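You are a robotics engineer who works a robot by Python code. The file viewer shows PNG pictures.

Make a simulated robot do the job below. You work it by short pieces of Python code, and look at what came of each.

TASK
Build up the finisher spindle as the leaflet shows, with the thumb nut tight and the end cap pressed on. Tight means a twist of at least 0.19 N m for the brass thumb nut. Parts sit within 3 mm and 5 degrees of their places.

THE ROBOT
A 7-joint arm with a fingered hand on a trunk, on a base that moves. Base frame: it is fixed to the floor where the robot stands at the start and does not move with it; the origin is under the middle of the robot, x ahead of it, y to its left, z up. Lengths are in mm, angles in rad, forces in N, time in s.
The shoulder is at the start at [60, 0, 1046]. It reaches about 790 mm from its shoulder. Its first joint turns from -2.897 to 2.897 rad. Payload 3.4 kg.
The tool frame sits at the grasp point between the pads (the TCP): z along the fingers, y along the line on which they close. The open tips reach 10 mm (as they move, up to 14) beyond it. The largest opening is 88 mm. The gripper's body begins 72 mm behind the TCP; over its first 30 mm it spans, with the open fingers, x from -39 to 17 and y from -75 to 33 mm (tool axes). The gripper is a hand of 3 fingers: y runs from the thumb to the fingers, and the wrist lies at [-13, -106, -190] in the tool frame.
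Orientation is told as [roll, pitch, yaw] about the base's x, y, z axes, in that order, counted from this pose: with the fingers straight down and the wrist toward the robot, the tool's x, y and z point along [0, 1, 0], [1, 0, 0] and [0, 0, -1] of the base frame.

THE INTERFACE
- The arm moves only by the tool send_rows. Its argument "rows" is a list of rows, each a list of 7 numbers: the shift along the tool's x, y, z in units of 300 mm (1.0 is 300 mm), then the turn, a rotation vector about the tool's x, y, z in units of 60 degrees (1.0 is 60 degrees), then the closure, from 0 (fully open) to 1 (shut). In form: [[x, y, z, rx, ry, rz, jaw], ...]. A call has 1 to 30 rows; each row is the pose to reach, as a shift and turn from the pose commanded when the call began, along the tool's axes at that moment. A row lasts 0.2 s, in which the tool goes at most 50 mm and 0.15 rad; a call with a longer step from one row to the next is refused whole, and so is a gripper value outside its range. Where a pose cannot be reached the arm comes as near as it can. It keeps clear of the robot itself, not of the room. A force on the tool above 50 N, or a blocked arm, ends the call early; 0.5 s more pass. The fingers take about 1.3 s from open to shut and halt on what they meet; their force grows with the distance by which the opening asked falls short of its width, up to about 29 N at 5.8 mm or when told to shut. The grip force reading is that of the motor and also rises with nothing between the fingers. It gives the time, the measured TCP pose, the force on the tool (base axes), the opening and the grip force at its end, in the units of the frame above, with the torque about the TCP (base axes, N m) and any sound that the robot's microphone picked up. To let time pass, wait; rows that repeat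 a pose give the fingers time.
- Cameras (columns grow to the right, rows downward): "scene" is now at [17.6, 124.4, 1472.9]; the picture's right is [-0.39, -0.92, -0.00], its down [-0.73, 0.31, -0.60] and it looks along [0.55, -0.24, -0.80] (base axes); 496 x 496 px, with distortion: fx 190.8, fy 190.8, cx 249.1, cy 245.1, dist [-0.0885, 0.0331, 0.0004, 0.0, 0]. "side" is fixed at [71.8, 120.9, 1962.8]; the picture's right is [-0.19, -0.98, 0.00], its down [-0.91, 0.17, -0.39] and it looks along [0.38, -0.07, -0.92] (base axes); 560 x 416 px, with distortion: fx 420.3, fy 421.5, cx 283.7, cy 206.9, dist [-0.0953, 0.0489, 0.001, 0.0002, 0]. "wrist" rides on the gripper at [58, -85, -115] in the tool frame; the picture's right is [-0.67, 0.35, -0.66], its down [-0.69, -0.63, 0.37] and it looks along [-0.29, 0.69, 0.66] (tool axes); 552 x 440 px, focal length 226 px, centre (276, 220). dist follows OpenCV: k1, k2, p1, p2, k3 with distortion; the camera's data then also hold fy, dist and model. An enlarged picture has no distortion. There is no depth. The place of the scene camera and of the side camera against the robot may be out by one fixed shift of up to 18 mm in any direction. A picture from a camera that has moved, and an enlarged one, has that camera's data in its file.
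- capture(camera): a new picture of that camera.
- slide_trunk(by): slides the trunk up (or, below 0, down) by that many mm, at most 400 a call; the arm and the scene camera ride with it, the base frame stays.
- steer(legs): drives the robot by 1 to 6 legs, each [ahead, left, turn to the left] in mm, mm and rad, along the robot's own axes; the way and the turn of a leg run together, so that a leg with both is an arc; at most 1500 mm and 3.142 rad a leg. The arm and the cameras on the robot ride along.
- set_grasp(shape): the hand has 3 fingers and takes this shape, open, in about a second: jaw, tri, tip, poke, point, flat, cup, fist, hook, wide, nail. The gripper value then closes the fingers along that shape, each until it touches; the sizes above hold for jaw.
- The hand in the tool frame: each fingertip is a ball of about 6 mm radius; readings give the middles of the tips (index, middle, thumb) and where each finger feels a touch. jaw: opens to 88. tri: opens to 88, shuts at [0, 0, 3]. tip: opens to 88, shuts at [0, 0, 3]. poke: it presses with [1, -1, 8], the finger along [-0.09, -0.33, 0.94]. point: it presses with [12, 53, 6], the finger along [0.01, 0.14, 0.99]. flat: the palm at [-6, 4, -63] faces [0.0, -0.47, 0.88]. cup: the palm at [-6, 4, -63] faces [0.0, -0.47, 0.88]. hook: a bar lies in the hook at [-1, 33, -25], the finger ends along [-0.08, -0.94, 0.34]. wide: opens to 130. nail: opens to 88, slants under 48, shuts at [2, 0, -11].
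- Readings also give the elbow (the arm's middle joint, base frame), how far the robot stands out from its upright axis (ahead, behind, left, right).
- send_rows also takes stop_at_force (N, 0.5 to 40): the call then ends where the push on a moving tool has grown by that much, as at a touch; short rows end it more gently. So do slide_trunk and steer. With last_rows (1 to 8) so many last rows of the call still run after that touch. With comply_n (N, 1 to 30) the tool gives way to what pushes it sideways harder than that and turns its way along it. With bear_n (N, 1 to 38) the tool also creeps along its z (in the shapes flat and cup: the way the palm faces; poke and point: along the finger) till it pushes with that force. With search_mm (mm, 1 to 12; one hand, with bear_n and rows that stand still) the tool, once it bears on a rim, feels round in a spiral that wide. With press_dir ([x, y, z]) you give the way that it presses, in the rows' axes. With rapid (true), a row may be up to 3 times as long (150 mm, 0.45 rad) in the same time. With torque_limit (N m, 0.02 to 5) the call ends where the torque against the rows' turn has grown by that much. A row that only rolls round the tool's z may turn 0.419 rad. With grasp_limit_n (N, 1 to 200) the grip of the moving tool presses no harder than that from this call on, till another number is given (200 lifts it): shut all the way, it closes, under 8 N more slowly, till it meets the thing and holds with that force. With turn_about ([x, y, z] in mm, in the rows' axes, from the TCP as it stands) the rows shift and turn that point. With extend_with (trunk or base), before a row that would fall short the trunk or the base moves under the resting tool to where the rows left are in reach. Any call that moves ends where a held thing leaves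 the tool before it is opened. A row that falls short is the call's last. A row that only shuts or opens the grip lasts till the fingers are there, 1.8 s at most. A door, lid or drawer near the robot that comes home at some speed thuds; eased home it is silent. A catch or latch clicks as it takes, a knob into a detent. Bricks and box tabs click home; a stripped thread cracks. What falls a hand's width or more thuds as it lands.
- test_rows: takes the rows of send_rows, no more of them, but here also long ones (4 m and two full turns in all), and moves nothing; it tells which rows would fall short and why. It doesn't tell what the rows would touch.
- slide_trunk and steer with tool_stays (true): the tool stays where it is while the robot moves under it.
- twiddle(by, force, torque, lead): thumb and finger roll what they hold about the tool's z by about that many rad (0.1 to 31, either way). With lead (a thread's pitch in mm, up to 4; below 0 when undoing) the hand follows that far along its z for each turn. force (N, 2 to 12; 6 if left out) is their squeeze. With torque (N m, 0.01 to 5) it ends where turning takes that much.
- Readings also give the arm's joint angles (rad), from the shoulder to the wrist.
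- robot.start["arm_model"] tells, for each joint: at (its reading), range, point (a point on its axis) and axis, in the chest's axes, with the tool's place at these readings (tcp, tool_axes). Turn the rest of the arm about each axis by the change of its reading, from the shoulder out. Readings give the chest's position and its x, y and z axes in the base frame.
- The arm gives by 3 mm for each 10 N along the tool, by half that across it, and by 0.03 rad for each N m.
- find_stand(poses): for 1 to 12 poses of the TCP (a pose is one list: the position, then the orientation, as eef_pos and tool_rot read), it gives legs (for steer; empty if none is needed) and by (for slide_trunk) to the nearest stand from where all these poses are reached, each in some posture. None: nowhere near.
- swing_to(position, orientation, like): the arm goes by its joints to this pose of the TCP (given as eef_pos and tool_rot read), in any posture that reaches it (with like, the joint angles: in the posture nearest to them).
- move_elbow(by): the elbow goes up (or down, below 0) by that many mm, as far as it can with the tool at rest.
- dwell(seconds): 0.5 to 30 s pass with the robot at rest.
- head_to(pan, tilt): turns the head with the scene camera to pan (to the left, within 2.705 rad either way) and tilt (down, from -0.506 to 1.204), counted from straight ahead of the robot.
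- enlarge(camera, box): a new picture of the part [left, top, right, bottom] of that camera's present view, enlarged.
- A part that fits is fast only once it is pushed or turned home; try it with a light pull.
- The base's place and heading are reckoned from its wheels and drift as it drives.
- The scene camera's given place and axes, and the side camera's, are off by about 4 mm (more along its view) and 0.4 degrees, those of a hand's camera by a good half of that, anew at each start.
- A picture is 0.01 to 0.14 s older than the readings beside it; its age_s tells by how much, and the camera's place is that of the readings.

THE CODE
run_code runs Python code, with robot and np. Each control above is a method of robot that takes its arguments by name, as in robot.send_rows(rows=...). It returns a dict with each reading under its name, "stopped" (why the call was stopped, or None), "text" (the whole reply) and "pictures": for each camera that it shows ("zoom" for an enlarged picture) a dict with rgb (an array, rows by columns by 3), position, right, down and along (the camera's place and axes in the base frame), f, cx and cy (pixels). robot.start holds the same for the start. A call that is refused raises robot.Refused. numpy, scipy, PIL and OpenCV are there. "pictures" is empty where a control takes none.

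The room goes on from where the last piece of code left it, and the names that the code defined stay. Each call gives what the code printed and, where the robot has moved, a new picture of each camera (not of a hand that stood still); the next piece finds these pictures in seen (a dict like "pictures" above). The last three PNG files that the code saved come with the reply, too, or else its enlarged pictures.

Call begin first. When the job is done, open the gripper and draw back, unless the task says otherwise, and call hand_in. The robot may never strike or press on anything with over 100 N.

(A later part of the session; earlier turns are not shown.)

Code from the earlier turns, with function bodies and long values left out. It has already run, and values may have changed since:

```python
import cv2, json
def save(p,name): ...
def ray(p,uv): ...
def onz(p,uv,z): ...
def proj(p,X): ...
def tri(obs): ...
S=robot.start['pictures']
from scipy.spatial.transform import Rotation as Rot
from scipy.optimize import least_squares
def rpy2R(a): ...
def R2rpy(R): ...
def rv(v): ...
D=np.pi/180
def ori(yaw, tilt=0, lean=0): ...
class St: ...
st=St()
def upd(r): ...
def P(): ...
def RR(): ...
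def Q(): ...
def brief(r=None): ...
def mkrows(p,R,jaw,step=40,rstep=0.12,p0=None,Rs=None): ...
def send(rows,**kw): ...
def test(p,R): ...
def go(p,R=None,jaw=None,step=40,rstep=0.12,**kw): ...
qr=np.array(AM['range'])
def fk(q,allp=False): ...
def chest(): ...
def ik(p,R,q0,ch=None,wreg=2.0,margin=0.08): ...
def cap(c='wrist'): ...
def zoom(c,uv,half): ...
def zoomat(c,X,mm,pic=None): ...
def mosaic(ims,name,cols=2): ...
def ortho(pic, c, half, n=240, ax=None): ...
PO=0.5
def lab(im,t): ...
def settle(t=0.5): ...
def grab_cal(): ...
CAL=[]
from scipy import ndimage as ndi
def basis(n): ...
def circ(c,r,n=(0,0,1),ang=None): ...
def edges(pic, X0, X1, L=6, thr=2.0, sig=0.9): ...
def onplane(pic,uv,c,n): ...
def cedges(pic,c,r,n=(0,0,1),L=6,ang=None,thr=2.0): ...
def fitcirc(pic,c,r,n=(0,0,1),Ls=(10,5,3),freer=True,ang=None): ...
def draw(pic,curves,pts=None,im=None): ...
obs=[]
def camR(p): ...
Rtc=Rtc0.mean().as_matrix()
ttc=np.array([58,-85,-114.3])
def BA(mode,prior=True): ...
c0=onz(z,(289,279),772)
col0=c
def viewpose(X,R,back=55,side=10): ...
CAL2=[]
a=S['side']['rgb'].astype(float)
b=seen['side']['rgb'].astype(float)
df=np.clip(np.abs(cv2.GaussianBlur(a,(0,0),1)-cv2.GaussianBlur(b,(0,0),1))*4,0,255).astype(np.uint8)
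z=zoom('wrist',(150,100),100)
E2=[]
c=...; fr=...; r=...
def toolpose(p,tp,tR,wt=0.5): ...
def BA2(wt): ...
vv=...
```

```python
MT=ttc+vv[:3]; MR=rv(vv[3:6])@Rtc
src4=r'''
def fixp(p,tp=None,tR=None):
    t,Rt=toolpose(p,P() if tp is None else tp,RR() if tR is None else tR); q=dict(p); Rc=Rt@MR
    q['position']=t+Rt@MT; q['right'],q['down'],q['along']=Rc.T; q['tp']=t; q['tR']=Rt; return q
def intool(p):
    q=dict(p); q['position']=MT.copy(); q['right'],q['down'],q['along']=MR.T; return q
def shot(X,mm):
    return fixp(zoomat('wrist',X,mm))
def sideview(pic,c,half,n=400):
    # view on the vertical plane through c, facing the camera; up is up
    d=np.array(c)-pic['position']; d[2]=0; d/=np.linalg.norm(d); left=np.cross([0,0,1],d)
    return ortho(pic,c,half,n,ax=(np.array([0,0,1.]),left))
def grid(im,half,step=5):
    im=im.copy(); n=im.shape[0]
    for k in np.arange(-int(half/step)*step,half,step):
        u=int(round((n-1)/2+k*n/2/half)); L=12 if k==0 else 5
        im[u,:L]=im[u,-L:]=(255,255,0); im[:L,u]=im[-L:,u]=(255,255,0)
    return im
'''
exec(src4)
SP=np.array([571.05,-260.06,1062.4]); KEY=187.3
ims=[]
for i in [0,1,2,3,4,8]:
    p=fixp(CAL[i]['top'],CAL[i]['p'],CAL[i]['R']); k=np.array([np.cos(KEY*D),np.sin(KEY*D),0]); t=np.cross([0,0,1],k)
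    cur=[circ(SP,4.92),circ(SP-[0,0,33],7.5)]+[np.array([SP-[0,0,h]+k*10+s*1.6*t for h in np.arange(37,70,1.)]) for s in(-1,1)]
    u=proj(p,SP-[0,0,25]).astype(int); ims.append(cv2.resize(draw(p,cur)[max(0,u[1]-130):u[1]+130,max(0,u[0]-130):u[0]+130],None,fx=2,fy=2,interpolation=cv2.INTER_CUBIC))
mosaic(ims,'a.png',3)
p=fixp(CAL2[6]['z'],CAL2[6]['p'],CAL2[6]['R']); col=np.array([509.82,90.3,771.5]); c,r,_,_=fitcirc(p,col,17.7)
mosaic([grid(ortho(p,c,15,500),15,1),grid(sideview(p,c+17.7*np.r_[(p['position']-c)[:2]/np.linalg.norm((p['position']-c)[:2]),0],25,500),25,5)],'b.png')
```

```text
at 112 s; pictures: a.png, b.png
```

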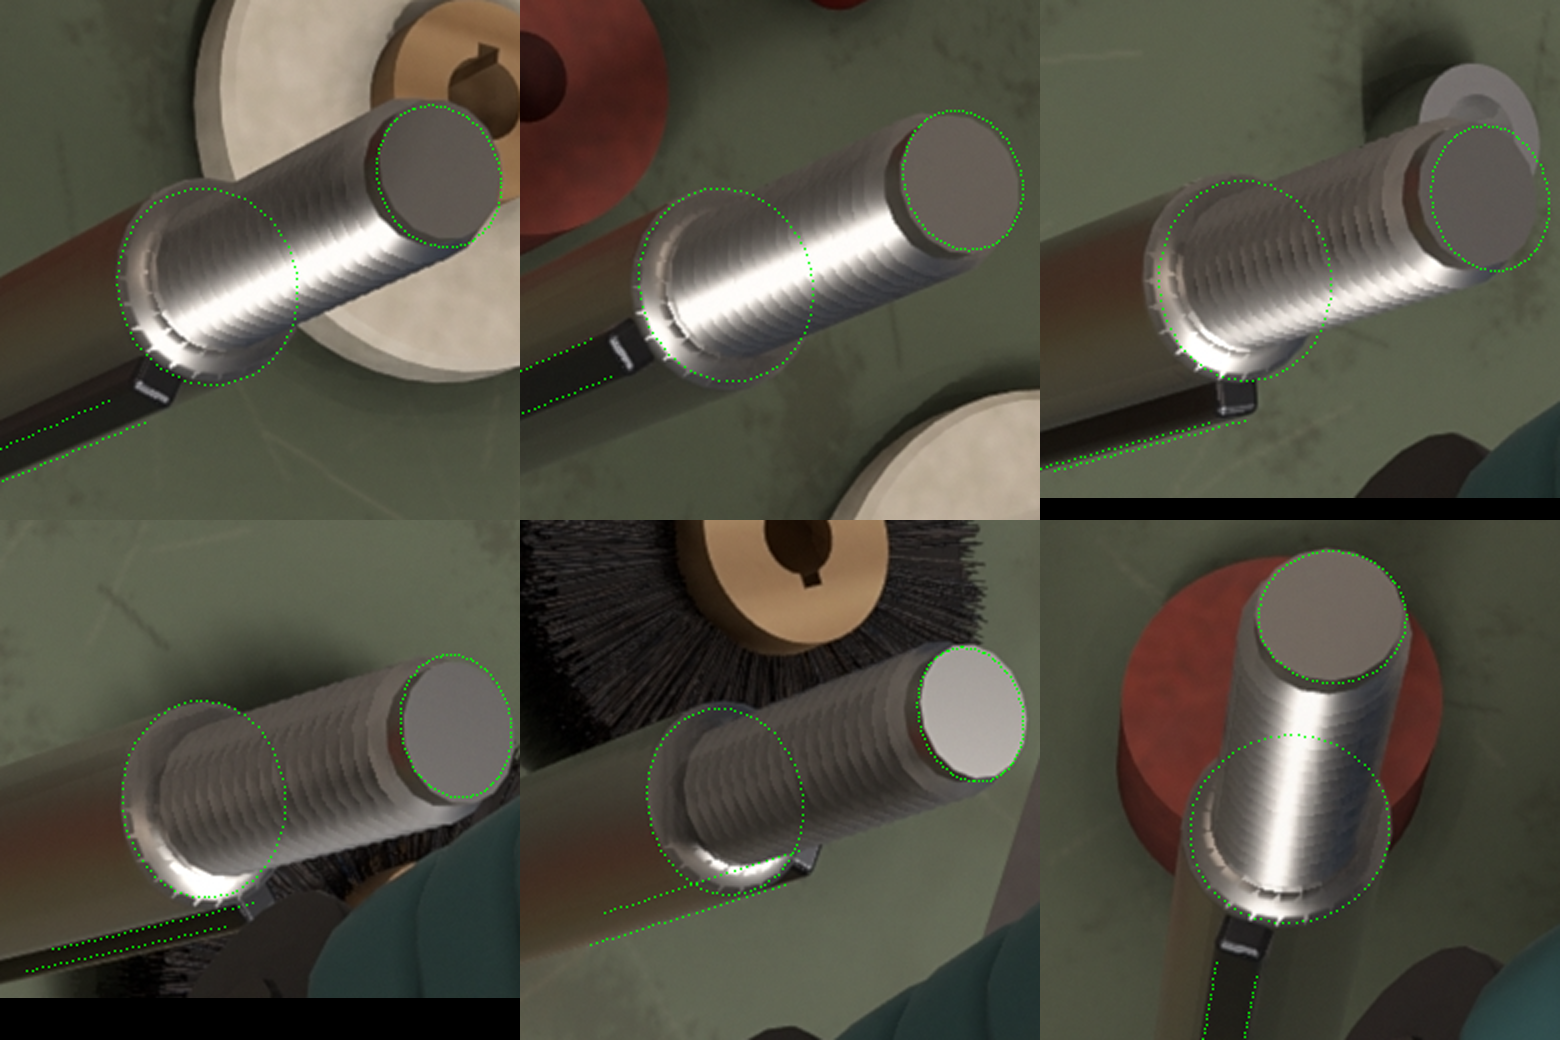

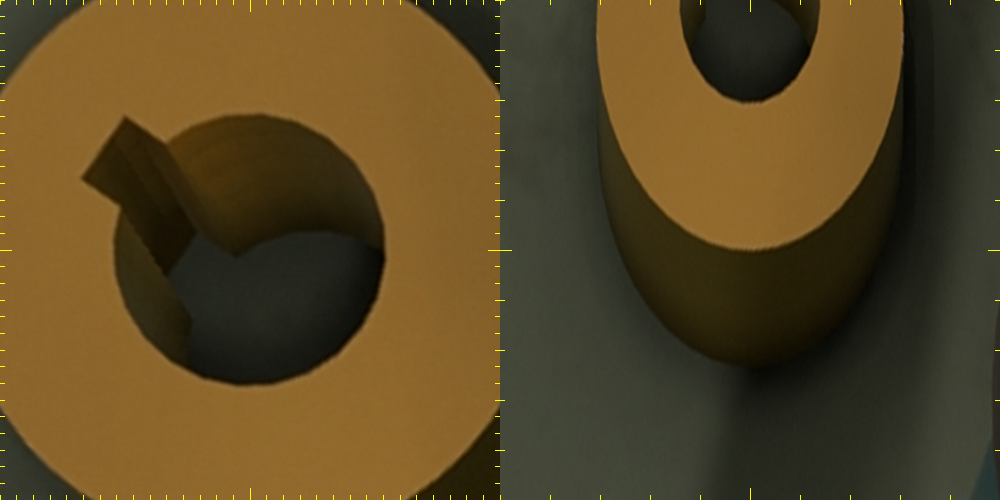

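```python
src5=r'''
def samp(pic,X):
    u=proj(pic,X.reshape(-1,3)); img=np.sqrt(pic['rgb'].astype(np.float32))*11
    return np.stack([ndi.map_coordinates(img[...,k],[u[:,1]-PO,u[:,0]-PO],order=1,mode='nearest') for k in range(3)],1).reshape(X.shape)
def keyway(pic,c,n=(0,0,1),sc=1.0,around=None,span=25):
    a,b=basis(n); th=np.arange(0,360,0.25) if around is None else around+np.arange(-span,span,0.25)
    t=th*D; er=np.cos(t)[:,None]*a+np.sin(t)[:,None]*b; et=np.cross(np.cross(a,b),er)
    hw=2.27*sc; ro=10.75*sc; e=0.22
    pairs=[((r,s*(hw-e)),(r,s*(hw+e))) for s in(-1,1) for r in np.linspace(8.4,10.4,6)*sc]+[((ro-e,y),(ro+e,y)) for y in np.linspace(-1.8,1.8,6)]
    pr=np.array(pairs); X=np.array(c)+pr[None,...,0,None]*er[:,None,None]+pr[None,...,1,None]*et[:,None,None]
    v=samp(pic,X); df=np.linalg.norm(v[:,:,0]-v[:,:,1],axis=2).reshape(len(th),3,6).mean(2)
    s=np.sqrt(df).sum(1); s=ndi.gaussian_filter1d(s,2); k=s.argmax()
    w=np.clip(s-(s[k]-0.15*(s[k]-np.median(s))),0,None)*(np.abs(th-th[k])<4); ang=(w@th)/w.sum()
    return ang,np.cos(ang*D)*a+np.sin(ang*D)*b,s[k]/np.median(s)
def kwcurve(c,n,k):
    t=np.cross(n,k); return np.array([c+k*r+t*s*2.27 for s in(-1,1) for r in np.linspace(8,10.75,8)]+[c+k*10.75+t*y for y in np.linspace(-2.27,2.27,12)])
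def fitpose(pic,c,n,radii,Ls=(24,12,6,3),freen=True,thr=2.0):
    c=np.array(c,float); n=np.array(n,float)
    for it,L in enumerate(Ls):
        E=[cedges(pic,c,r,n,L,thr=thr) for r in radii]; a,b=basis(n); px=np.linalg.norm(c-pic['position'])/pic['f']
        def f(v):
            nn=n+v[3]*a+v[4]*b; nn/=np.linalg.norm(nn)
            return np.concatenate([np.linalg.norm(onplane(pic,uv,c+v[:3],nn)-c-v[:3],axis=1)-r for uv,r in zip(E,radii)]+[v[3:5]*(0.5 if (freen and it>0) else 100),v[:3]*0.01])
        v=np.zeros(5)
        for fs in (max(1,L/4),0.7): s=least_squares(f,v,loss='cauchy',f_scale=px*fs,x_scale=[1,1,1,.05,.05]); v=s.x
        c=c+v[:3]; n=n+v[3]*a+v[4]*b; n/=np.linalg.norm(n)
    return c,n,np.sum(np.abs(s.fun[:-5])<px)/(90*len(radii)),np.concatenate(E)
def search(pic,c,n,radii,rng=6,step=0.5,dz=(0,)):
    a,b=basis(n); g=np.arange(-rng,rng+.01,step); best=(-1,None)
    ang=np.linspace(0,2*np.pi,40,endpoint=False); er=np.cos(ang)[:,None]*a+np.sin(ang)[:,None]*b
    q=dict(pic); q['rgb']=cv2.GaussianBlur(pic['rgb'],(0,0),1.2)
    for z in dz:
        C=(np.array(c)+z*np.array(n)+g[:,None,None]*a+g[None,:,None]*b).reshape(-1,3); s=0
        for r in radii:
            v=samp(q,np.stack([C[:,None]+(r-step*.8)*er,C[:,None]+(r+step*.8)*er])); s=s+np.sqrt(np.linalg.norm(v[0]-v[1],axis=2)).mean(1)
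        if s.max()>best[0]: best=(s.max(),C[s.argmax()])
    return best[1]
def postures(p,R,n=25,ch=None,seed=0):
    rs=np.random.RandomState(seed); out=[]
    for k in range(n):
        q0=np.array([rs.uniform(-1.6,1.6),rs.uniform(-0.3,1.2),rs.uniform(-1.2,1.2),1.5,rs.uniform(-2,2),rs.uniform(-1.3,1.3),rs.uniform(-2.5,2.5)])
        q,e=ik(p,R,q0,ch,wreg=0.5)
        if e<1:
            c,C=ch or chest(); el=C@fk(q,True)[2][3]+c; m=np.min(np.minimum(q-qr[:,0],qr[:,1]-q)); out.append((m,q,el))
    out.sort(key=lambda o:-(min(o[0],0.6)+o[2][2]/600)); return out
'''
exec(src5)
for d in CAL2:
    p=fixp(d['z'],d['p'],d['R']); c,n,fr,uv=fitpose(p,col,[0,0,1],[17.73,8.15],Ls=(8,5,3)); print(c.round(2),n.round(4),round(fr,2),np.round(keyway(p,c,n)[::2],1))
for p,y in [(col,-102),(col,-110),(SP,30),(SP,22),(SP-[0,0,270],30)]:
    print(p,y)
    for m,q,el in postures(p,ori(y,33))[:4]: print('   ',round(m,2),q.round(2),el.round())
```

```text
[510.17  89.92 771.96] [0.0011 0.001  1.    ] 0.97 [54.9  8.9]
[510.07  90.02 771.23] [0.0011 0.0016 1.    ] 0.98 [55.1  8.3]
[509.59  90.36 771.41] [0.0026 0.0021 1.    ] 0.98 [55.  14.5]
[509.85  90.22 771.79] [1.9e-03 6.0e-04 1.0e+00] 0.96 [55.1  7.1]
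[509.2   90.89 771.5 ] [ 0.002 -0.001  1.   ] 0.97 [55.  9.]
[509.75  90.53 771.34] [2.e-04 0.e+00 1.e+00] 0.97 [55.  11.2]
[509.71  90.25 771.47] [3.0e-04 1.7e-03 1.0e+00] 0.96 [55.1 10.1]
[510.15  90.11 771.92] [-1.2e-03 -6.0e-04  1.0e+00] 0.96 [55.1 10.6]
[509.43  90.18 771.65] [6.0e-04 1.2e-03 1.0e+00] 0.96 [54.9 10.2]
[509.63  90.62 771.73] [ 3.2e-03 -6.0e-04  1.0e+00] 0.99 [54.6  9.3]
[509.82  90.3  771.5 ] -102
    0.6 [-0.69  0.92  0.07  1.68  2.27 -1.18  0.33] [ 307.   67. 1173.]
    0.69 [-0.46  0.96  0.35  1.68  2.06 -1.32  0.42] [ 340.   36. 1165.]
    0.57 [-0.72  0.92  0.03  1.68  2.3  -1.16  0.31] [ 303.   71. 1173.]
    0.6 [-0.33  1.02  0.52  1.68  1.94 -1.41  0.47] [ 358.   17. 1155.]
[509.82  90.3  771.5 ] -110
    0.55 [-0.62  0.98  0.14  1.57  2.31 -1.29  0.36] [ 322.   62. 1160.]
    0.51 [-0.67  0.97  0.08  1.57  2.36 -1.27  0.34] [ 315.   68. 1161.]
    0.51 [-0.31  1.07  0.54  1.57  2.01 -1.49  0.5 ] [ 365.   17. 1142.]
    0.51 [-0.3   1.08  0.56  1.57  2.   -1.5   0.5 ] [ 366.   16. 1141.]
[ 571.05 -260.06 1062.4 ] 30
    0.52 [ 1.33  0.84  1.01  1.1   0.15  1.49 -0.74] [ 252. -283. 1204.]
    0.52 [ 1.33  0.84  1.01  1.1   0.15  1.49 -0.74] [ 252. -283. 1204.]
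    0.49 [ 1.23  0.75  0.77  1.1   0.34  1.51 -0.84] [ 261. -265. 1217.]
    0.52 [ 1.36  0.88  1.09  1.1   0.08  1.48 -0.7 ] [ 249. -290. 1198.]
[ 571.05 -260.06 1062.4 ] 22
    0.6 [ 1.22  0.62  0.63  1.25  0.5   1.4  -0.84] [ 248. -246. 1240.]
    0.63 [ 1.3   0.66  0.77  1.25  0.41  1.38 -0.8 ] [ 242. -257. 1235.]
    0.64 [ 1.35  0.69  0.87  1.25  0.34  1.37 -0.76] [ 237. -264. 1230.]
    0.66 [ 1.43  0.77  1.04  1.25  0.19  1.34 -0.68] [ 229. -280. 1219.]
[ 571.05 -260.06  792.4 ] 30
    0.78 [ 0.81  1.09  0.02  1.25  0.84  1.23 -1.48] [ 342. -258. 1134.]
    0.64 [ 0.76  1.09 -0.06  1.25 -2.22 -1.26  1.63] [ 348. -249. 1134.]
    0.65 [ 0.75  1.09 -0.08  1.25 -2.21 -1.27  1.63] [ 350. -248. 1134.]
    0.84 [ 0.94  1.1   0.21  1.25  0.67  1.17 -1.41] [ 326. -276. 1132.]
at 112 s; pictures: none, as the robot has not moved
```

```python
LF=np.array([tri([(S['side'],a),(S['scene'],b)])[0] for a,b in [((54,151),(40,216)),((206,108),(158,179)),((233,196),(188,243)),((98,235),(95,285))]]); print(LF.round())
print(onz(S['side'],(233,196),760),onz(S['side'],(98,235),760))
src6=r'''
TAB=759.7; TILT=33; G=np.array([0.2,0,2.5])
def body(q,ch=None):
    c,C=ch or chest(); p,R,pts=fk(q,True); p=C@p+c; R=C@R; pts=pts@C.T+c; S_=[]
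    for a,b,r in [(pts[1],pts[3],65),(pts[3],pts[5],55),(pts[5],pts[6],45),(pts[6],p+R@[-10,-30,-100],32)]:
        S_+=[(a+(b-a)*t,r) for t in np.linspace(0,1,7)]
    S_+=[(p+R@np.array(x),r) for x,r in [([58,-85,-115],22),([30,-80,-130],15),([-3,-45,-60],20),([0,35,-60],16),([0,45,-25],10),([0,-48,-20],10)]]
    return np.array([s[0] for s in S_]),np.array([s[1] for s in S_])
def clear(q,ch=None):
    X,r=body(q,ch); z=np.clip(X[:,2],TAB,SP[2]); ds=np.linalg.norm(X-np.c_[np.tile(SP[:2],(len(X),1)),z],axis=1)-r-10
    s=np.linspace(0,1,25); Lp=np.array([(LF[0]*(1-a)+LF[1]*a)*(1-b)+(LF[3]*(1-a)+LF[2]*a)*b for a in s for b in s])
    dl=np.linalg.norm(X[:,None]-Lp[None],axis=2).min(1)-r
    return int(ds.min()),int(dl.min()),int((X[:,2]-r).min()-TAB)
def swing(p,R,like=None,check=True):
    if like is None: like=postures(p,R,16)[0][1]
    like,e=ik(p,R,np.array(like,float),wreg=0.5); q0=Q()
    cl=np.min([clear(q0+(like-q0)*t) for t in np.linspace(0,1,15)],axis=0); print('swing',like.round(2),round(e,1),'clear',cl)
    if check and (cl.min()<25 or e>3): raise Exception('swing not clear')
    r=upd(robot.swing_to(position=[float(x) for x in p],orientation=[float(x) for x in R2rpy(R)],like=[float(x) for x in like]))
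    if r['stopped']: print('STOP',r['stopped'])
    return r
def gos(p,R=None,**kw):
    R=RR() if R is None else R; tx=test(p,R)
    if 'every row is in reach' not in tx: raise Exception(tx)
    r=go(p,R,**kw)
    if r['stopped'] and 'stop_at_force' not in kw: raise Exception(r['stopped'])
    return r
def jawfor(w): return float(np.clip(1-w/88,0,1))
def grip(j,**kw): return send([[0,0,0,0,0,0,j]],**kw)
def look(c,radii,n=(0,0,1),rng=6,dz=(0,),freen=False,mm=None,around=None):
    p=shot(c,mm or max(radii)*1.5+rng); c=search(p,c,n,radii,rng,dz=dz) if rng else c
    c,n,fr,uv=fitpose(p,c,n,radii,Ls=(8,6,4,3),freen=freen); ang,k,ks=keyway(p,c,n,around=around)
    im=draw(p,[circ(c,r,n) for r in radii]+[kwcurve(c,n,k)])
    return dict(c=c,n=n,k=k,ang=np.degrees(np.arctan2(k[1],k[0]))%360,fr=fr,ks=ks,p=p,im=im)
def show(m,t=''): print(t,'c',m['c'].round(2),'n',m['n'].round(3),'key',round(m['ang'],1),'fit',round(m['fr'],2),round(m['ks'],1))
'''
exec(src6)
gos([480,60,1000],RR())
R=ori(-106,TILT)
swing([490,70,980],R,like=[-0.62,0.7,0.14,1.57,2.31,-1.29,0.36]); brief(); print(Q())
gos(viewpose(col,R,back=60,side=5),R,jaw=jawfor(60)); settle(); print(Q(),clear(Q()))
m=look(col,[17.73,8.15]); show(m); mosaic([m['im']],'a.png'); print(st.r['fingertips'])
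```

```text
[[ 713.  603. 1044.]
 [ 769.  200. 1039.]
 [ 622.  174.  780.]
 [ 592.  611.  736.]]
[631.28111276 175.48965146 760.        ] [581.27562132 603.61548205 760.        ]
swing [-0.6   0.35  0.18  1.81  2.4  -1.54  0.04] 0.0 clear [229 151 210]
t 118.2 p [489.7, 71.2, 980.1] rot [0.575, 0.0, -1.855] F [-0.7, 0.1, 0.1] T [0.01, -0.03, -0.02] w 82.4 g 0.2 
[-0.597  0.351  0.173  1.805  2.398 -1.538  0.044]
[-0.661  0.888  0.166  1.545  2.32  -1.379  0.271] (333, 111, 64)
 c [509.19  89.93 772.22] n [ 0.001 -0.     1.   ] key 55.0 fit 0.96 8.0
[[-0.1, 36.2, 4.4], [-6.6, -2.6, -40.7], [1.8, -37.1, 3.4]]
at 120 s; pictures: scene, wrist, side, a.png
```

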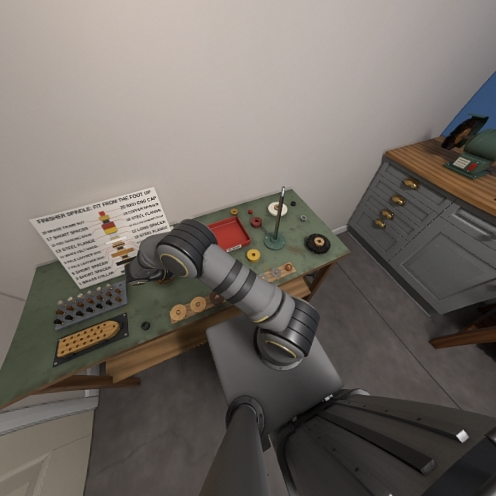

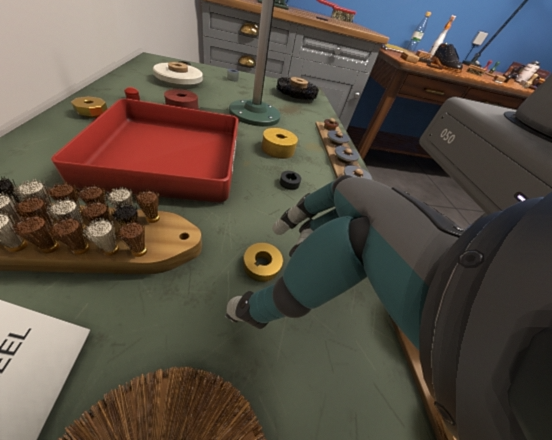

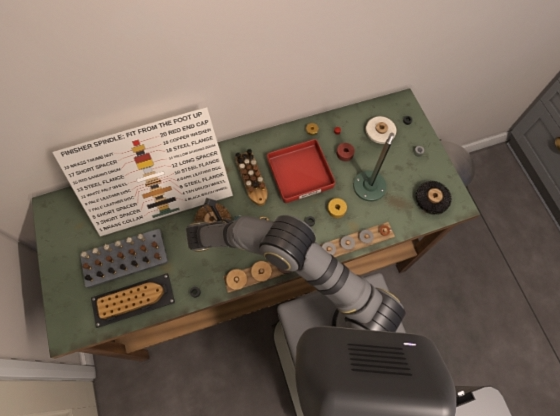

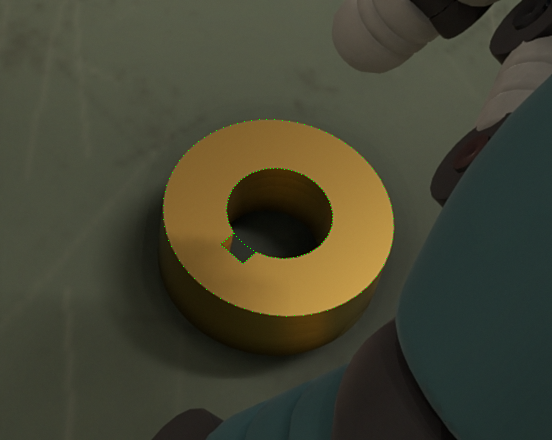

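```python
src7=r'''
def gofrom(p0,R0_,p,R,jaw=None,step=20,rstep=0.1,**kw):
    rows=mkrows(p,R,st.jaw if jaw is None else jaw,step,rstep,p0=p0,Rs=R0_); assert len(rows)<=30
    r=send(rows,**kw)
    if r['stopped']: print('stopped:',r['stopped'])
    return r
def wrel(d,yaw=0,about=None,**kw):
    R=RR(); p=P(); Rz=rv([0,0,yaw*D]); a=p if about is None else np.array(about)
    return gofrom(p,R,a+Rz@(p-a)+np.array(d),Rz@R,**kw)
def tl(m): p=m['p']; return p['tR'].T@(m['c']-p['tp']),p['tR'].T@m['n'],p['tR'].T@m['k']
def tips(): return np.array(st.r['fingertips'])
'''
exec(src7)
R=ori(-106,TILT); tgt=col+[0,0,-4.3]-R@G
gos(tgt+[0,0,25],R); r=go(tgt+[0,0,4],R,stop_at_force=5); settle(); brief()
m=look(col,[17.73,8.15],rng=3); show(m); print(tl(m)); t=tips(); print(t, m['p']['tp']+t@m['p']['tR'].T-m['c']); mosaic([m['im'],zoom('wrist',(255,245),90)],'a.png')
```

```text
t 122.9 p [508.2, 92.1, 772.5] rot [0.577, -0.001, -1.852] F [-0.1, -0.6, 0.3] T [0.02, 0.02, 0.05] w 62.8 g 0.1 
 c [510.3   90.32 770.34] n [-0.    -0.001  1.   ] key 55.2 fit 0.87 6.5
(array([0.31370609, 0.87843768, 2.90169404]), array([ 0.54598922,  0.00116446, -0.83776217]), array([ 0.26948177, -0.94713346,  0.17435406]))
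[[ -0.1  36.2   4.4]
 [ -6.6  -2.6 -40.7]
 [  1.8 -37.1   3.4]] [[ -9.33595903 -34.07080128  -1.46142278]
 [-27.47622478  11.56328409  32.74844773]
 [ 11.98396617  36.07173104   0.37330731]]
at 123 s; pictures: scene, wrist, side, a.png
```

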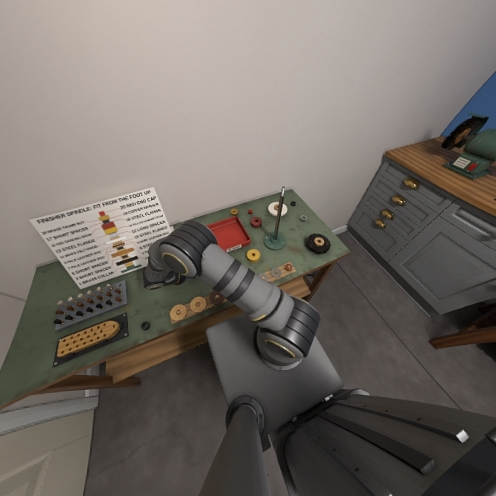

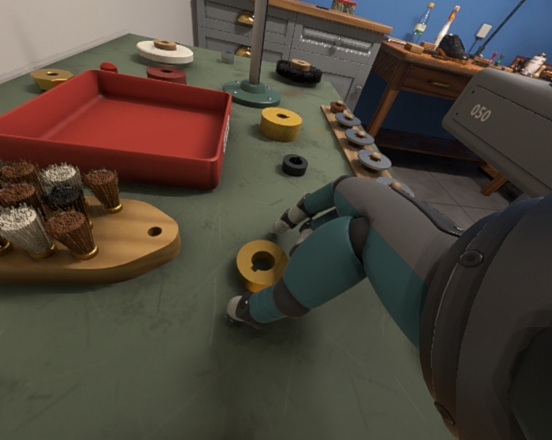

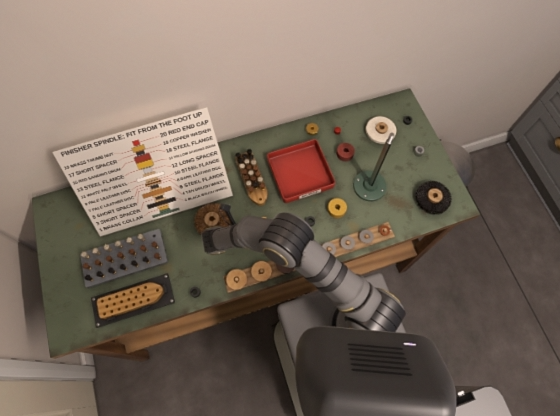

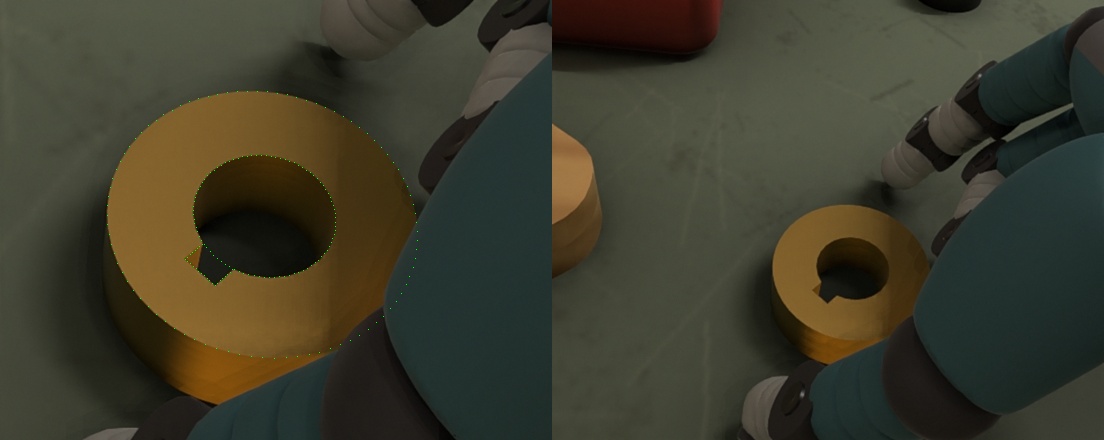

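```python
def mf(t=0.6):
    r=settle(t); return np.array(r['mean force'])
f0=mf(); print(f0)
for i in range(8):
    wrel([0,0,-1]); f=mf(); print(i,P(),f,tips()[[0,2]].tolist())
    if f[2]-f0[2]>1.0: break
m=look(col,[17.73,8.15],rng=3); show(m); t=tips(); print(m['p']['tp']+t@m['p']['tR'].T-m['c'])
mosaic([m['im'],zoom('wrist',(255,255),90)],'a.png')
```

```text
[0.06 0.08 0.13]
0 [507.5  90.1 772.1] [ 0.12  0.13 -0.09] [[-0.1, 36.2, 4.4], [1.8, -37.1, 3.4]]
1 [507.6  89.9 772.4] [-0.1   0.04 -0.01] [[-0.1, 36.2, 4.4], [1.8, -37.1, 3.4]]
2 [508.7  91.2 770.2] [-0.01  0.01 -0.03] [[-0.1, 36.2, 4.4], [1.8, -37.1, 3.4]]
3 [508.6  91.2 770.2] [-0.17  0.35 -0.36] [[-0.1, 36.2, 4.4], [1.8, -37.1, 3.4]]
4 [507.   91.  769.4] [0.29 0.23 2.86] [[0.9, 22.5, 2.8], [0.6, -24.4, 3.0]]
 c [509.83  89.59 770.28] n [-0.001 -0.001  1.   ] key 54.8 fit 0.8 6.4
[[ -6.22704501 -20.74582615  -2.92284788]
 [-30.6819054   13.0172289   33.62146758]
 [  6.74687429  24.32547964  -3.23654827]]
at 129 s; pictures: scene, wrist, side, a.png
```

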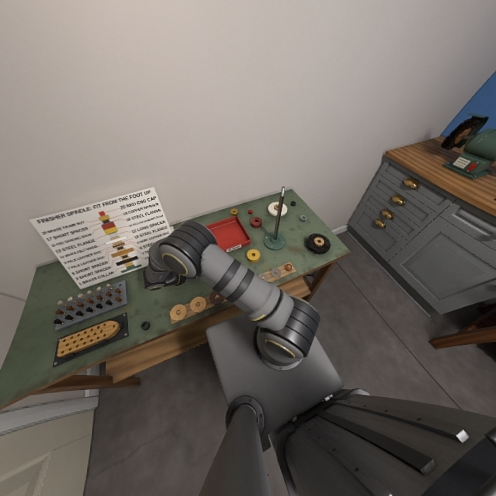

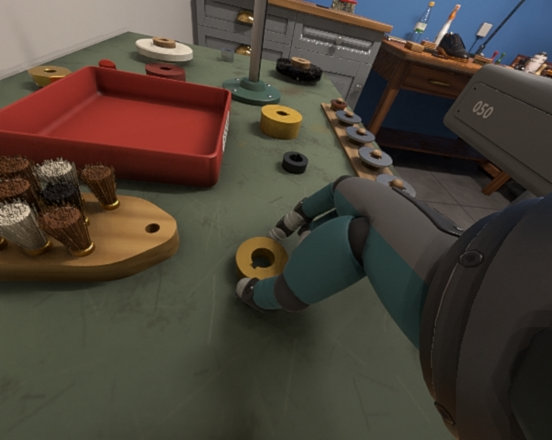

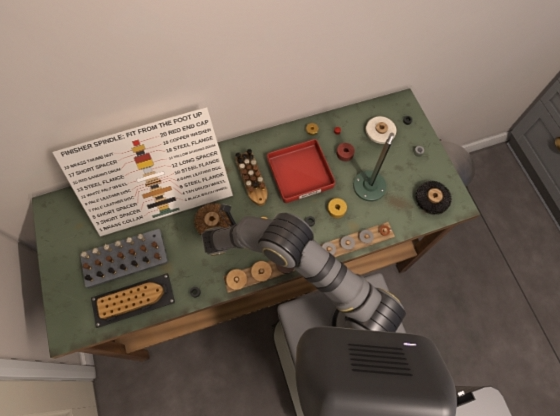

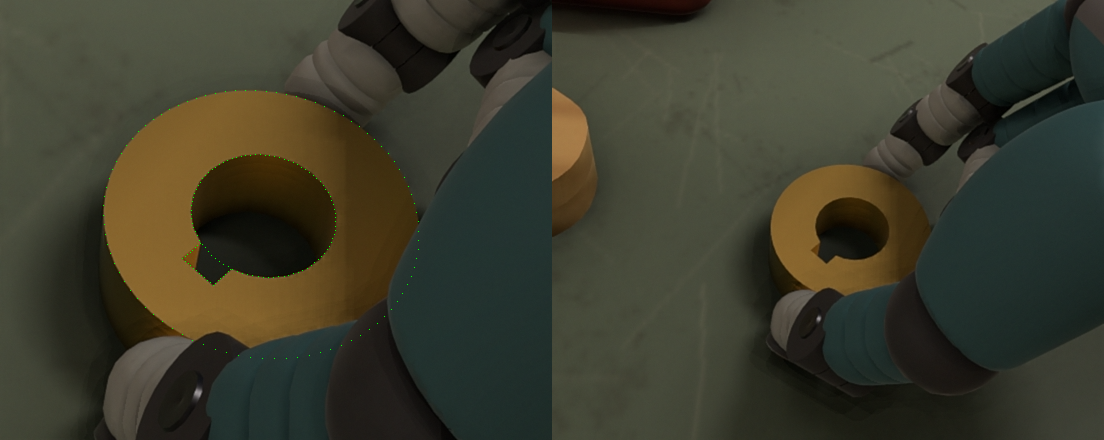

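```python
print(st.jaw); print(st.r['text']); r=settle(1.0); print(r['text'])
```

```text
0.31818181818181823
time: 128.9
eef_pos: [507.0, 91.0, 769.4]
tool_rot: [0.579, 0.001, -1.854]
contact_force: [0.8, -1.2, 2.9]
mean force: [0.29, 0.23, 2.86]
torque: [-0.01, -0.01, -0.01]
width: 35.6
grasp_force: 0.6
shape: tip
fingertips: [[0.9, 22.5, 2.8], [-6.6, -3.1, -45.8], [0.6, -24.4, 3.0]]
touch: [[-3.5, 23.5, 7.5], -, [-2.1, -23.1, 8.1]]
joint angles: [-0.634, 0.951, 0.14, 1.63, 2.269, -1.253, 0.36]
elbow: [318.5, 62.7, 1164.2]
trunk travel left (down, up): [-515.0, 75.0]
robot x, y, heading: [91.6, -105.1, 0.117]
stands out: [476.0, 277.0, 344.0, 265.0]
chest position: [90.5, -107.4, 1042.0]
chest axes: [[0.9929, 0.119, 0.0003], [-0.119, 0.9929, -0.001], [-0.0004, 0.001, 1.0]]
head pan, tilt: [-0.403, 0.925]
time: 129.9
eef_pos: [507.4, 91.2, 769.1]
tool_rot: [0.579, 0.001, -1.854]
contact_force: [-1.0, -0.9, 3.5]
mean force: [-0.08, -0.24, 3.29]
torque: [0.04, 0.0, 0.02]
width: 55.5
grasp_force: 0.3
shape: tip
fingertips: [[0.3, 35.0, 2.4], [-7.1, -2.1, -41.4], [0.8, -34.6, 2.9]]
touch: [[-4.3, 38.1, 8.5], -, [-3.7, -37.6, 9.2]]
joint angles: [-0.634, 0.955, 0.14, 1.627, 2.269, -1.253, 0.36]
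elbow: [316.2, 61.8, 1161.9]
trunk travel left (down, up): [-515.0, 75.0]
robot x, y, heading: [91.6, -105.1, 0.117]
stands out: [476.0, 277.0, 344.0, 265.0]
chest position: [90.4, -107.5, 1042.0]
chest axes: [[0.9929, 0.119, 0.0004], [-0.119, 0.9929, -0.001], [-0.0006, 0.0009, 1.0]]
head pan, tilt: [-0.403, 0.925]
at 130 s; pictures: scene, wrist, side
```

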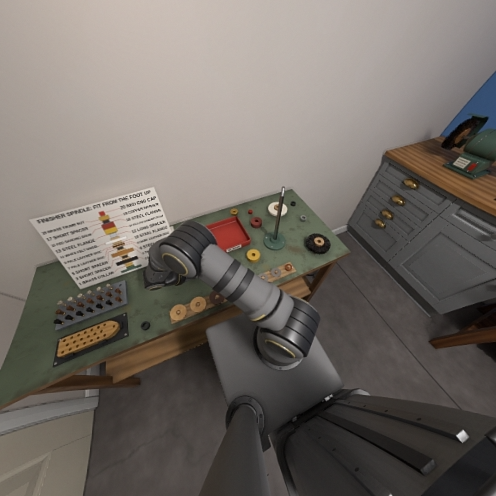

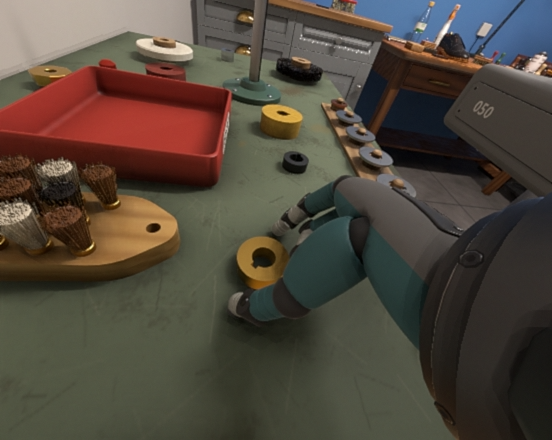

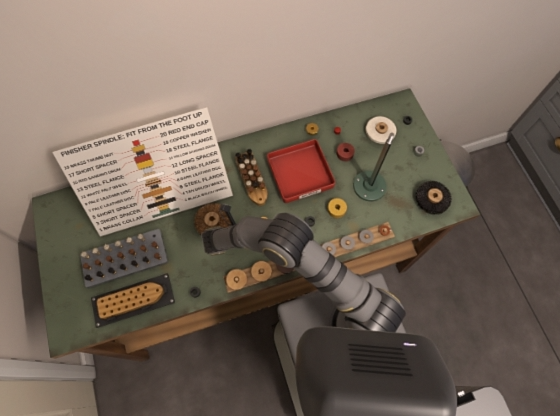

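```python
wrel([0,0,2.5]); print(mf(),P())
def BA3():
    def f(v):
        out=[]
        def one(d,p,X,uv):
            t,Rt=toolpose(p,d['p'],d['R'],0.5); o=t+Rt@(ttc+v[:3]); Y=(Rt@rv(v[3:6])@Rtc).T@(X-o)
            return list((Y[:2]/Y[2]-(uv-[p['cx'],p['cy']])/p['f'])*Y[2]),np.linalg.norm(Y)
        cx,cy,zf,rr,an,zt=v[6:12]
        for i,kind,k,uv in obs:
            X=np.array([cx,cy,zt]) if k==4 else np.array([cx+rr*np.cos(an+k*np.pi/2),cy+rr*np.sin(an+k*np.pi/2),zf])
            out+=[x*(1 if k==4 else 0.5) for x in one(CAL[i],CAL[i][kind],X,uv)[0]]
        for d,(uv,a) in zip(CAL2,E2):
            e,dist=one(d,d['z'],v[12:15],uv); out+=e+[dist-v[15]/a]
        return np.r_[out,(v[15]-17.97)*20,v[:3]/3*0.4,v[3:6]/0.005*0.4]
    s=least_squares(f,vv); print('rms',np.sqrt(np.mean(s.fun[:-7]**2)).round(3),s.x.round(4).tolist()); return s.x
v3=BA3(); MT=ttc+v3[:3]; MR=rv(v3[3:6])@Rtc; SP=v3[[6,7,11]].copy(); col=v3[12:15].copy()
RB=8.26
m=look(col,[17.97,RB],rng=3); show(m); t=tips(); print(m['p']['tp'],m['p']['tp']+t@m['p']['tR'].T-m['c'])
```

```text
[0.15 0.08 0.11] [508.5  91.9 772.2]
rms 0.281 [-0.0262, -2.3494, -2.1384, -0.0025, 0.0022, 0.0003, 570.7883, -259.917, 771.6207, 40.8767, 0.9142, 1062.3069, 509.8284, 90.3168, 771.4865, 17.9673]
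 c [510.01  89.39 771.5 ] n [ 0. -0.  1.] key 55.1 fit 0.9 5.9
[508.61356484  91.12487195 771.35913364] [[ -9.81093575 -33.19302341  -3.05600897]
 [-28.96178172  12.19801142  28.57470793]
 [ 10.12686697  37.65119219  -2.1407509 ]]
at 131 s; pictures: scene, wrist, side, 255_zoom.png
```

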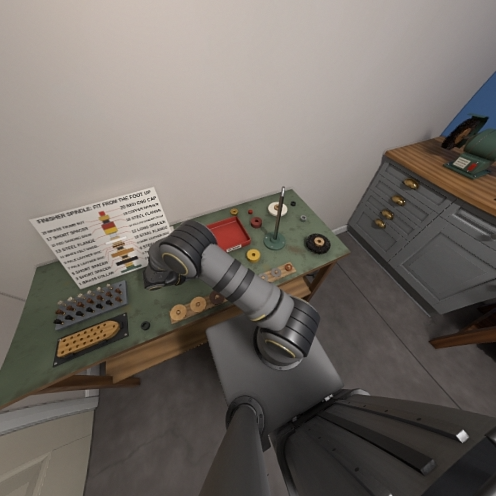

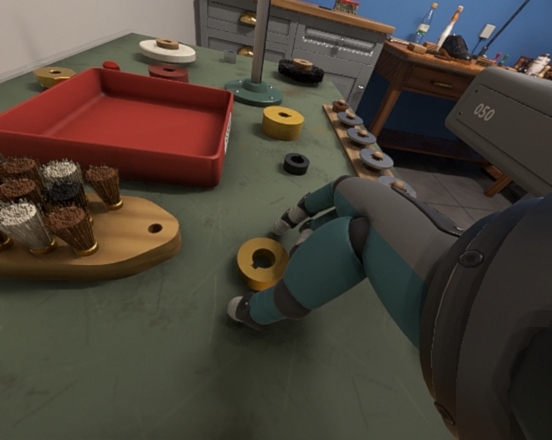

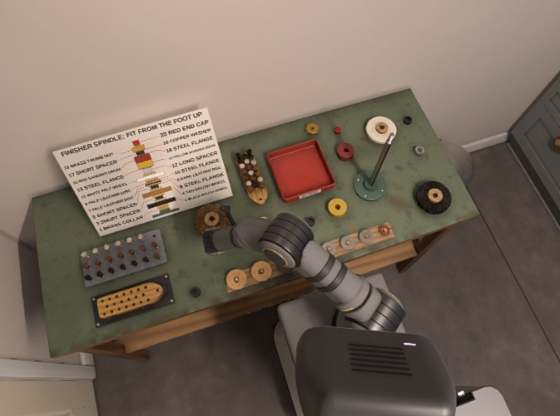

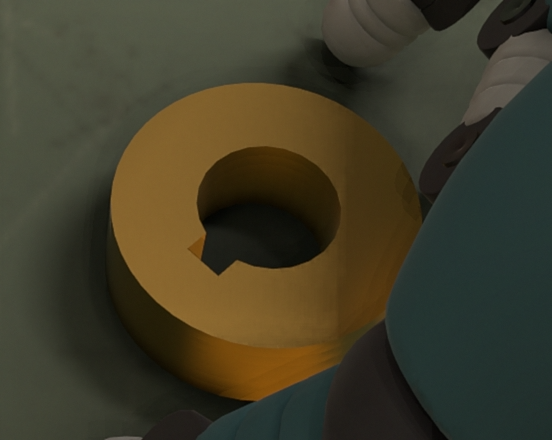

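```python
wrel([-0.3,-1.8,-1.2]); print(mf(),P())
r=grip(1.0,grasp_limit_n=15); settle(); brief(); print(tips(),st.r.get('touch'))
RC=[17.97,RB]
m=look(col,RC,rng=3,freen=True); show(m); ct,nt,kt=tl(m); print(ct,nt)
wrel([0,0,40],step=8); print(mf()); brief()
m=look(P()+RR()@ct,RC,n=RR()@nt,rng=3,freen=True); show(m); ct,nt,kt=tl(m); print(ct,nt); mosaic([m['im'],zoom('wrist',(255,255),90)],'a.png')
```

```text
[-0.17 -0.25  0.24] [506.8  88.9 770.4]
t 134.7 p [506.8, 88.8, 770.6] rot [0.577, -0.003, -1.845] F [1.0, -0.6, 0.5] T [-0.01, -0.03, 0.07] w 28.9 g 15.4 
[[ -1.9  18.9   2.4]
 [ -6.1  -2.6 -45.9]
 [  0.  -24.    1.8]] [[-1.4, 16.1, 3.8], None, [-0.2, -19.8, 3.1]]
 c [508.26  90.41 771.39] n [-0.001 -0.002  1.   ] key 53.2 fit 0.77 5.9
[ 1.28433981 -1.70511971 -0.40249968] [ 0.54597542  0.0041832  -0.8378141 ]
[-0.07 -0.28 -0.81]
t 137.0 p [508.0, 88.7, 809.8] rot [0.577, -0.003, -1.845] F [-0.3, -0.3, -1.3] T [0.0, 0.06, 0.03] w 28.5 g 15.4 
 c [509.32  90.88 810.4 ] n [ 0.009 -0.006  1.   ] key 52.9 fit 0.74 4.3
[ 1.04897978 -1.64848932 -0.37107834] [ 0.55450674  0.00560334 -0.83212805]
at 137 s; pictures: scene, wrist, side, a.png
```

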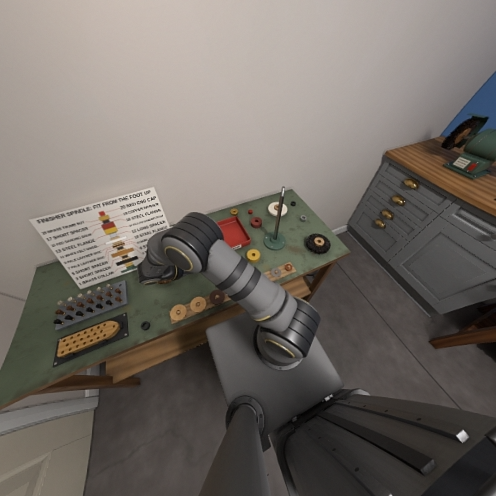

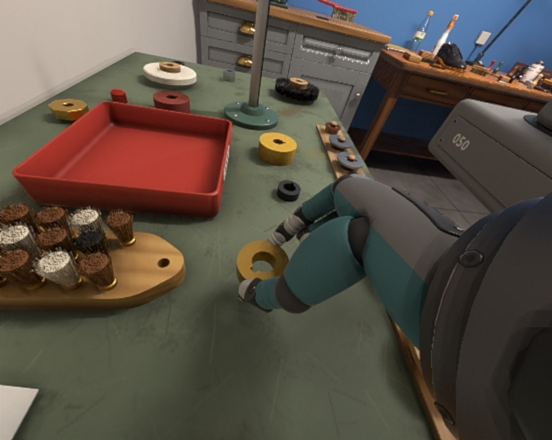

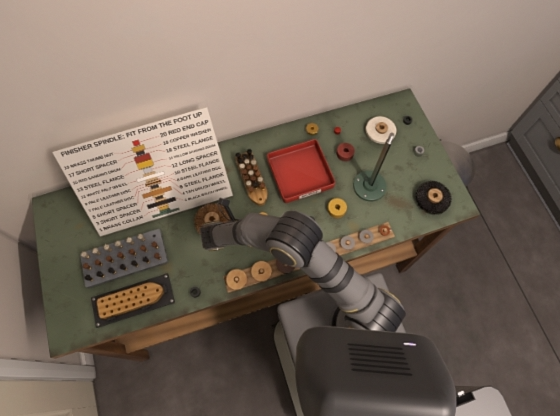

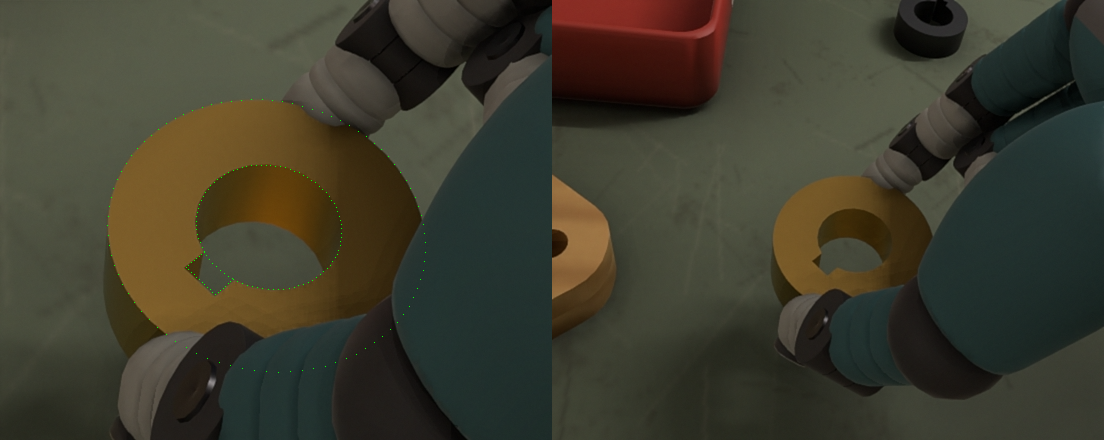

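```python
src8=r'''
def placeR(nt,kt,key=None):
    key=KEY if key is None else key
    k=np.array([np.cos(key*D),np.sin(key*D),0]); z=np.array([0,0,1.]); kt=kt-nt*(kt@nt); kt/=np.linalg.norm(kt)
    return np.array([k,np.cross(z,k),z]).T@np.array([kt,np.cross(nt,kt),nt])
H=St()
def inhand(rng=3,mm=None,around=True):
    R=RR(); n=R@H.nt; a,b=basis(n); k=R@H.kt
    m=look(P()+R@H.ct,H.rad,n=n,rng=rng,freen=True,mm=mm,around=np.degrees(np.arctan2(k@b,k@a)) if around else None); H.ct,H.nt,H.kt=tl(m); return m
def spintop(p,guess=None,rng=3):
    c=search(p,SP if guess is None else guess,[0,0,1],[4.98],rng,step=0.25); c,r,fr,uv=fitcirc(p,c,4.98,Ls=(3,2,2),freer=False); return c,fr
'''
exec(src8)
H.ct,H.nt,H.kt,H.rad,H.h=ct,nt,kt,RC,12
gos([470,50,1120]); Rp=placeR(H.nt,H.kt); print(np.degrees(R2rpy(Rp)))
swing(SP+[-20,10,85],Rp,like=[1.22,0.62,0.63,1.25,0.5,1.4,-0.84]); settle(); brief()
m=inhand(); show(m); print(H.ct,H.nt)
Rp=placeR(H.nt,H.kt); gos(SP+[0,0,H.h+12]-Rp@H.ct,Rp); settle()
m=inhand(); show(m); print(m['c']-SP,Q())
mosaic([draw(m['p'],[circ(SP,4.98)],im=m['im']),zoom('wrist',(245,265),70)],'a.png')
```

```text
[33.67837335 -0.32105791 28.71262998]
swing [ 1.18  0.61  0.66  0.98  0.49  1.69 -0.73] 0.0 clear [ 90 217 217]
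Traceback (most recent call last):
  File "code27", line 17, in <module>
    swing(SP+[-20,10,85],Rp,like=[1.22,0.62,0.63,1.25,0.5,1.4,-0.84]); settle(); brief()
    ~~~~~^^^^^^^^^^^^^^^^^^^^^^^^^^^^^^^^^^^^^^^^^^^^^^^^^^^^^^^^^^^^
Refused: it found no way there; nothing moved
at 139 s; pictures: scene, wrist, side
```

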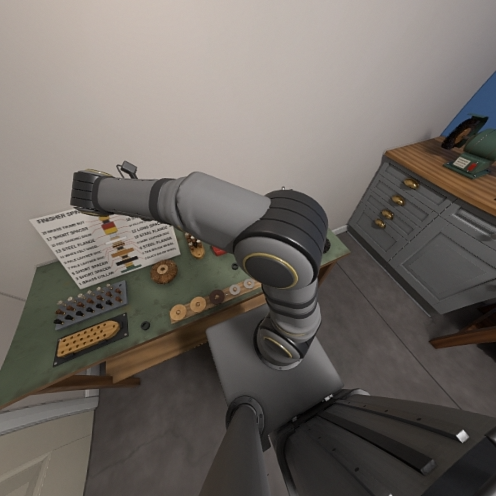

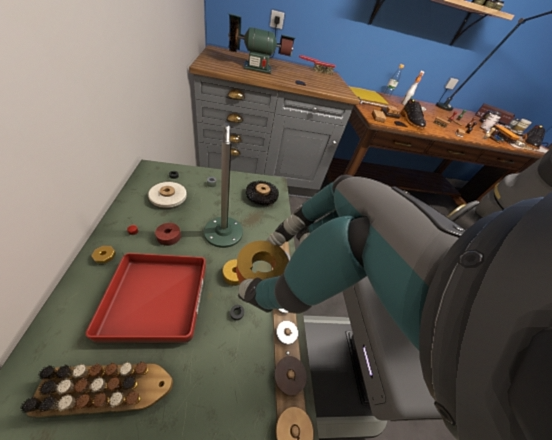

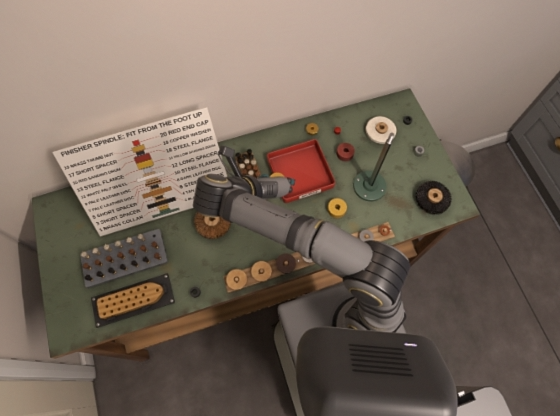

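```python
print(Q())
print(test(SP+[-20,10,85],Rp))
print(test([480,0,1120],ori(-40,33)))
print(test([480,0,1120],ori(28,33)))
def track(path,q0):
    q=q0; out=[]
    for (p,R) in path:
        q,e=ik(p,R,q,wreg=3); out.append((q.round(2),round(e,1)))
    return out
for z in [900,1000,1120]:
    print(z)
    for m_,q,el in postures([500,-20,z],ori(-40,33))[:8]: print('   ',round(m_,2),q.round(2),el.round())
```

```text
[-0.524  0.093  0.243  1.667  2.4   -1.82  -0.236]
would fall short: row 19, 20 (row 19: joint 2, 7 at its end (1 is at the shoulder); short by 3.0 mm and 0.017 rad; another posture of the arm reaches the last pose; with extend_with the robot looks for a place from which the rows are in reach)
fingertips at the last pose, as now bent (base frame): [[566.0, -241.0, 1144.0], [564.0, -281.0, 1184.0], [529.0, -261.0, 1145.0]]
every row is in reach
fingertips at the last pose, as now bent (base frame): [[495.0, -12.0, 1117.0], [457.0, -25.0, 1158.0], [463.0, 15.0, 1118.0]]
every row is in reach
fingertips at the last pose, as now bent (base frame): [[496.0, 9.0, 1117.0], [494.0, -31.0, 1158.0], [459.0, -10.0, 1118.0]]
900
1000
1120
    0.3 [-0.19 -0.56 -0.    2.27 -0.45  0.68  1.44] [  48. -133. 1282.]
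    0.3 [-0.05 -0.56  0.09  2.27 -0.33  0.66  1.35] [  43. -116. 1281.]
    0.3 [-0.44 -0.57 -0.17  2.27 -0.64  0.74  1.59] [  59. -164. 1280.]
    0.3 [-0.47 -0.57 -0.2   2.27  2.47 -0.75 -1.53] [  61. -169. 1280.]
    0.3 [ 0.1  -0.57  0.19  2.27 -0.2   0.64  1.24] [  38.  -96. 1280.]
    0.3 [ 0.3  -0.6   0.33  2.27  0.01  0.63  1.07] [  34.  -67. 1275.]
    0.3 [ 0.31 -0.6   0.33  2.27  0.01  0.63  1.06] [  34.  -67. 1275.]
    0.3 [ 0.39 -0.62  0.38  2.27  0.1   0.63  0.99] [  34.  -55. 1273.]
at 139 s; pictures: scene, wrist, side
```

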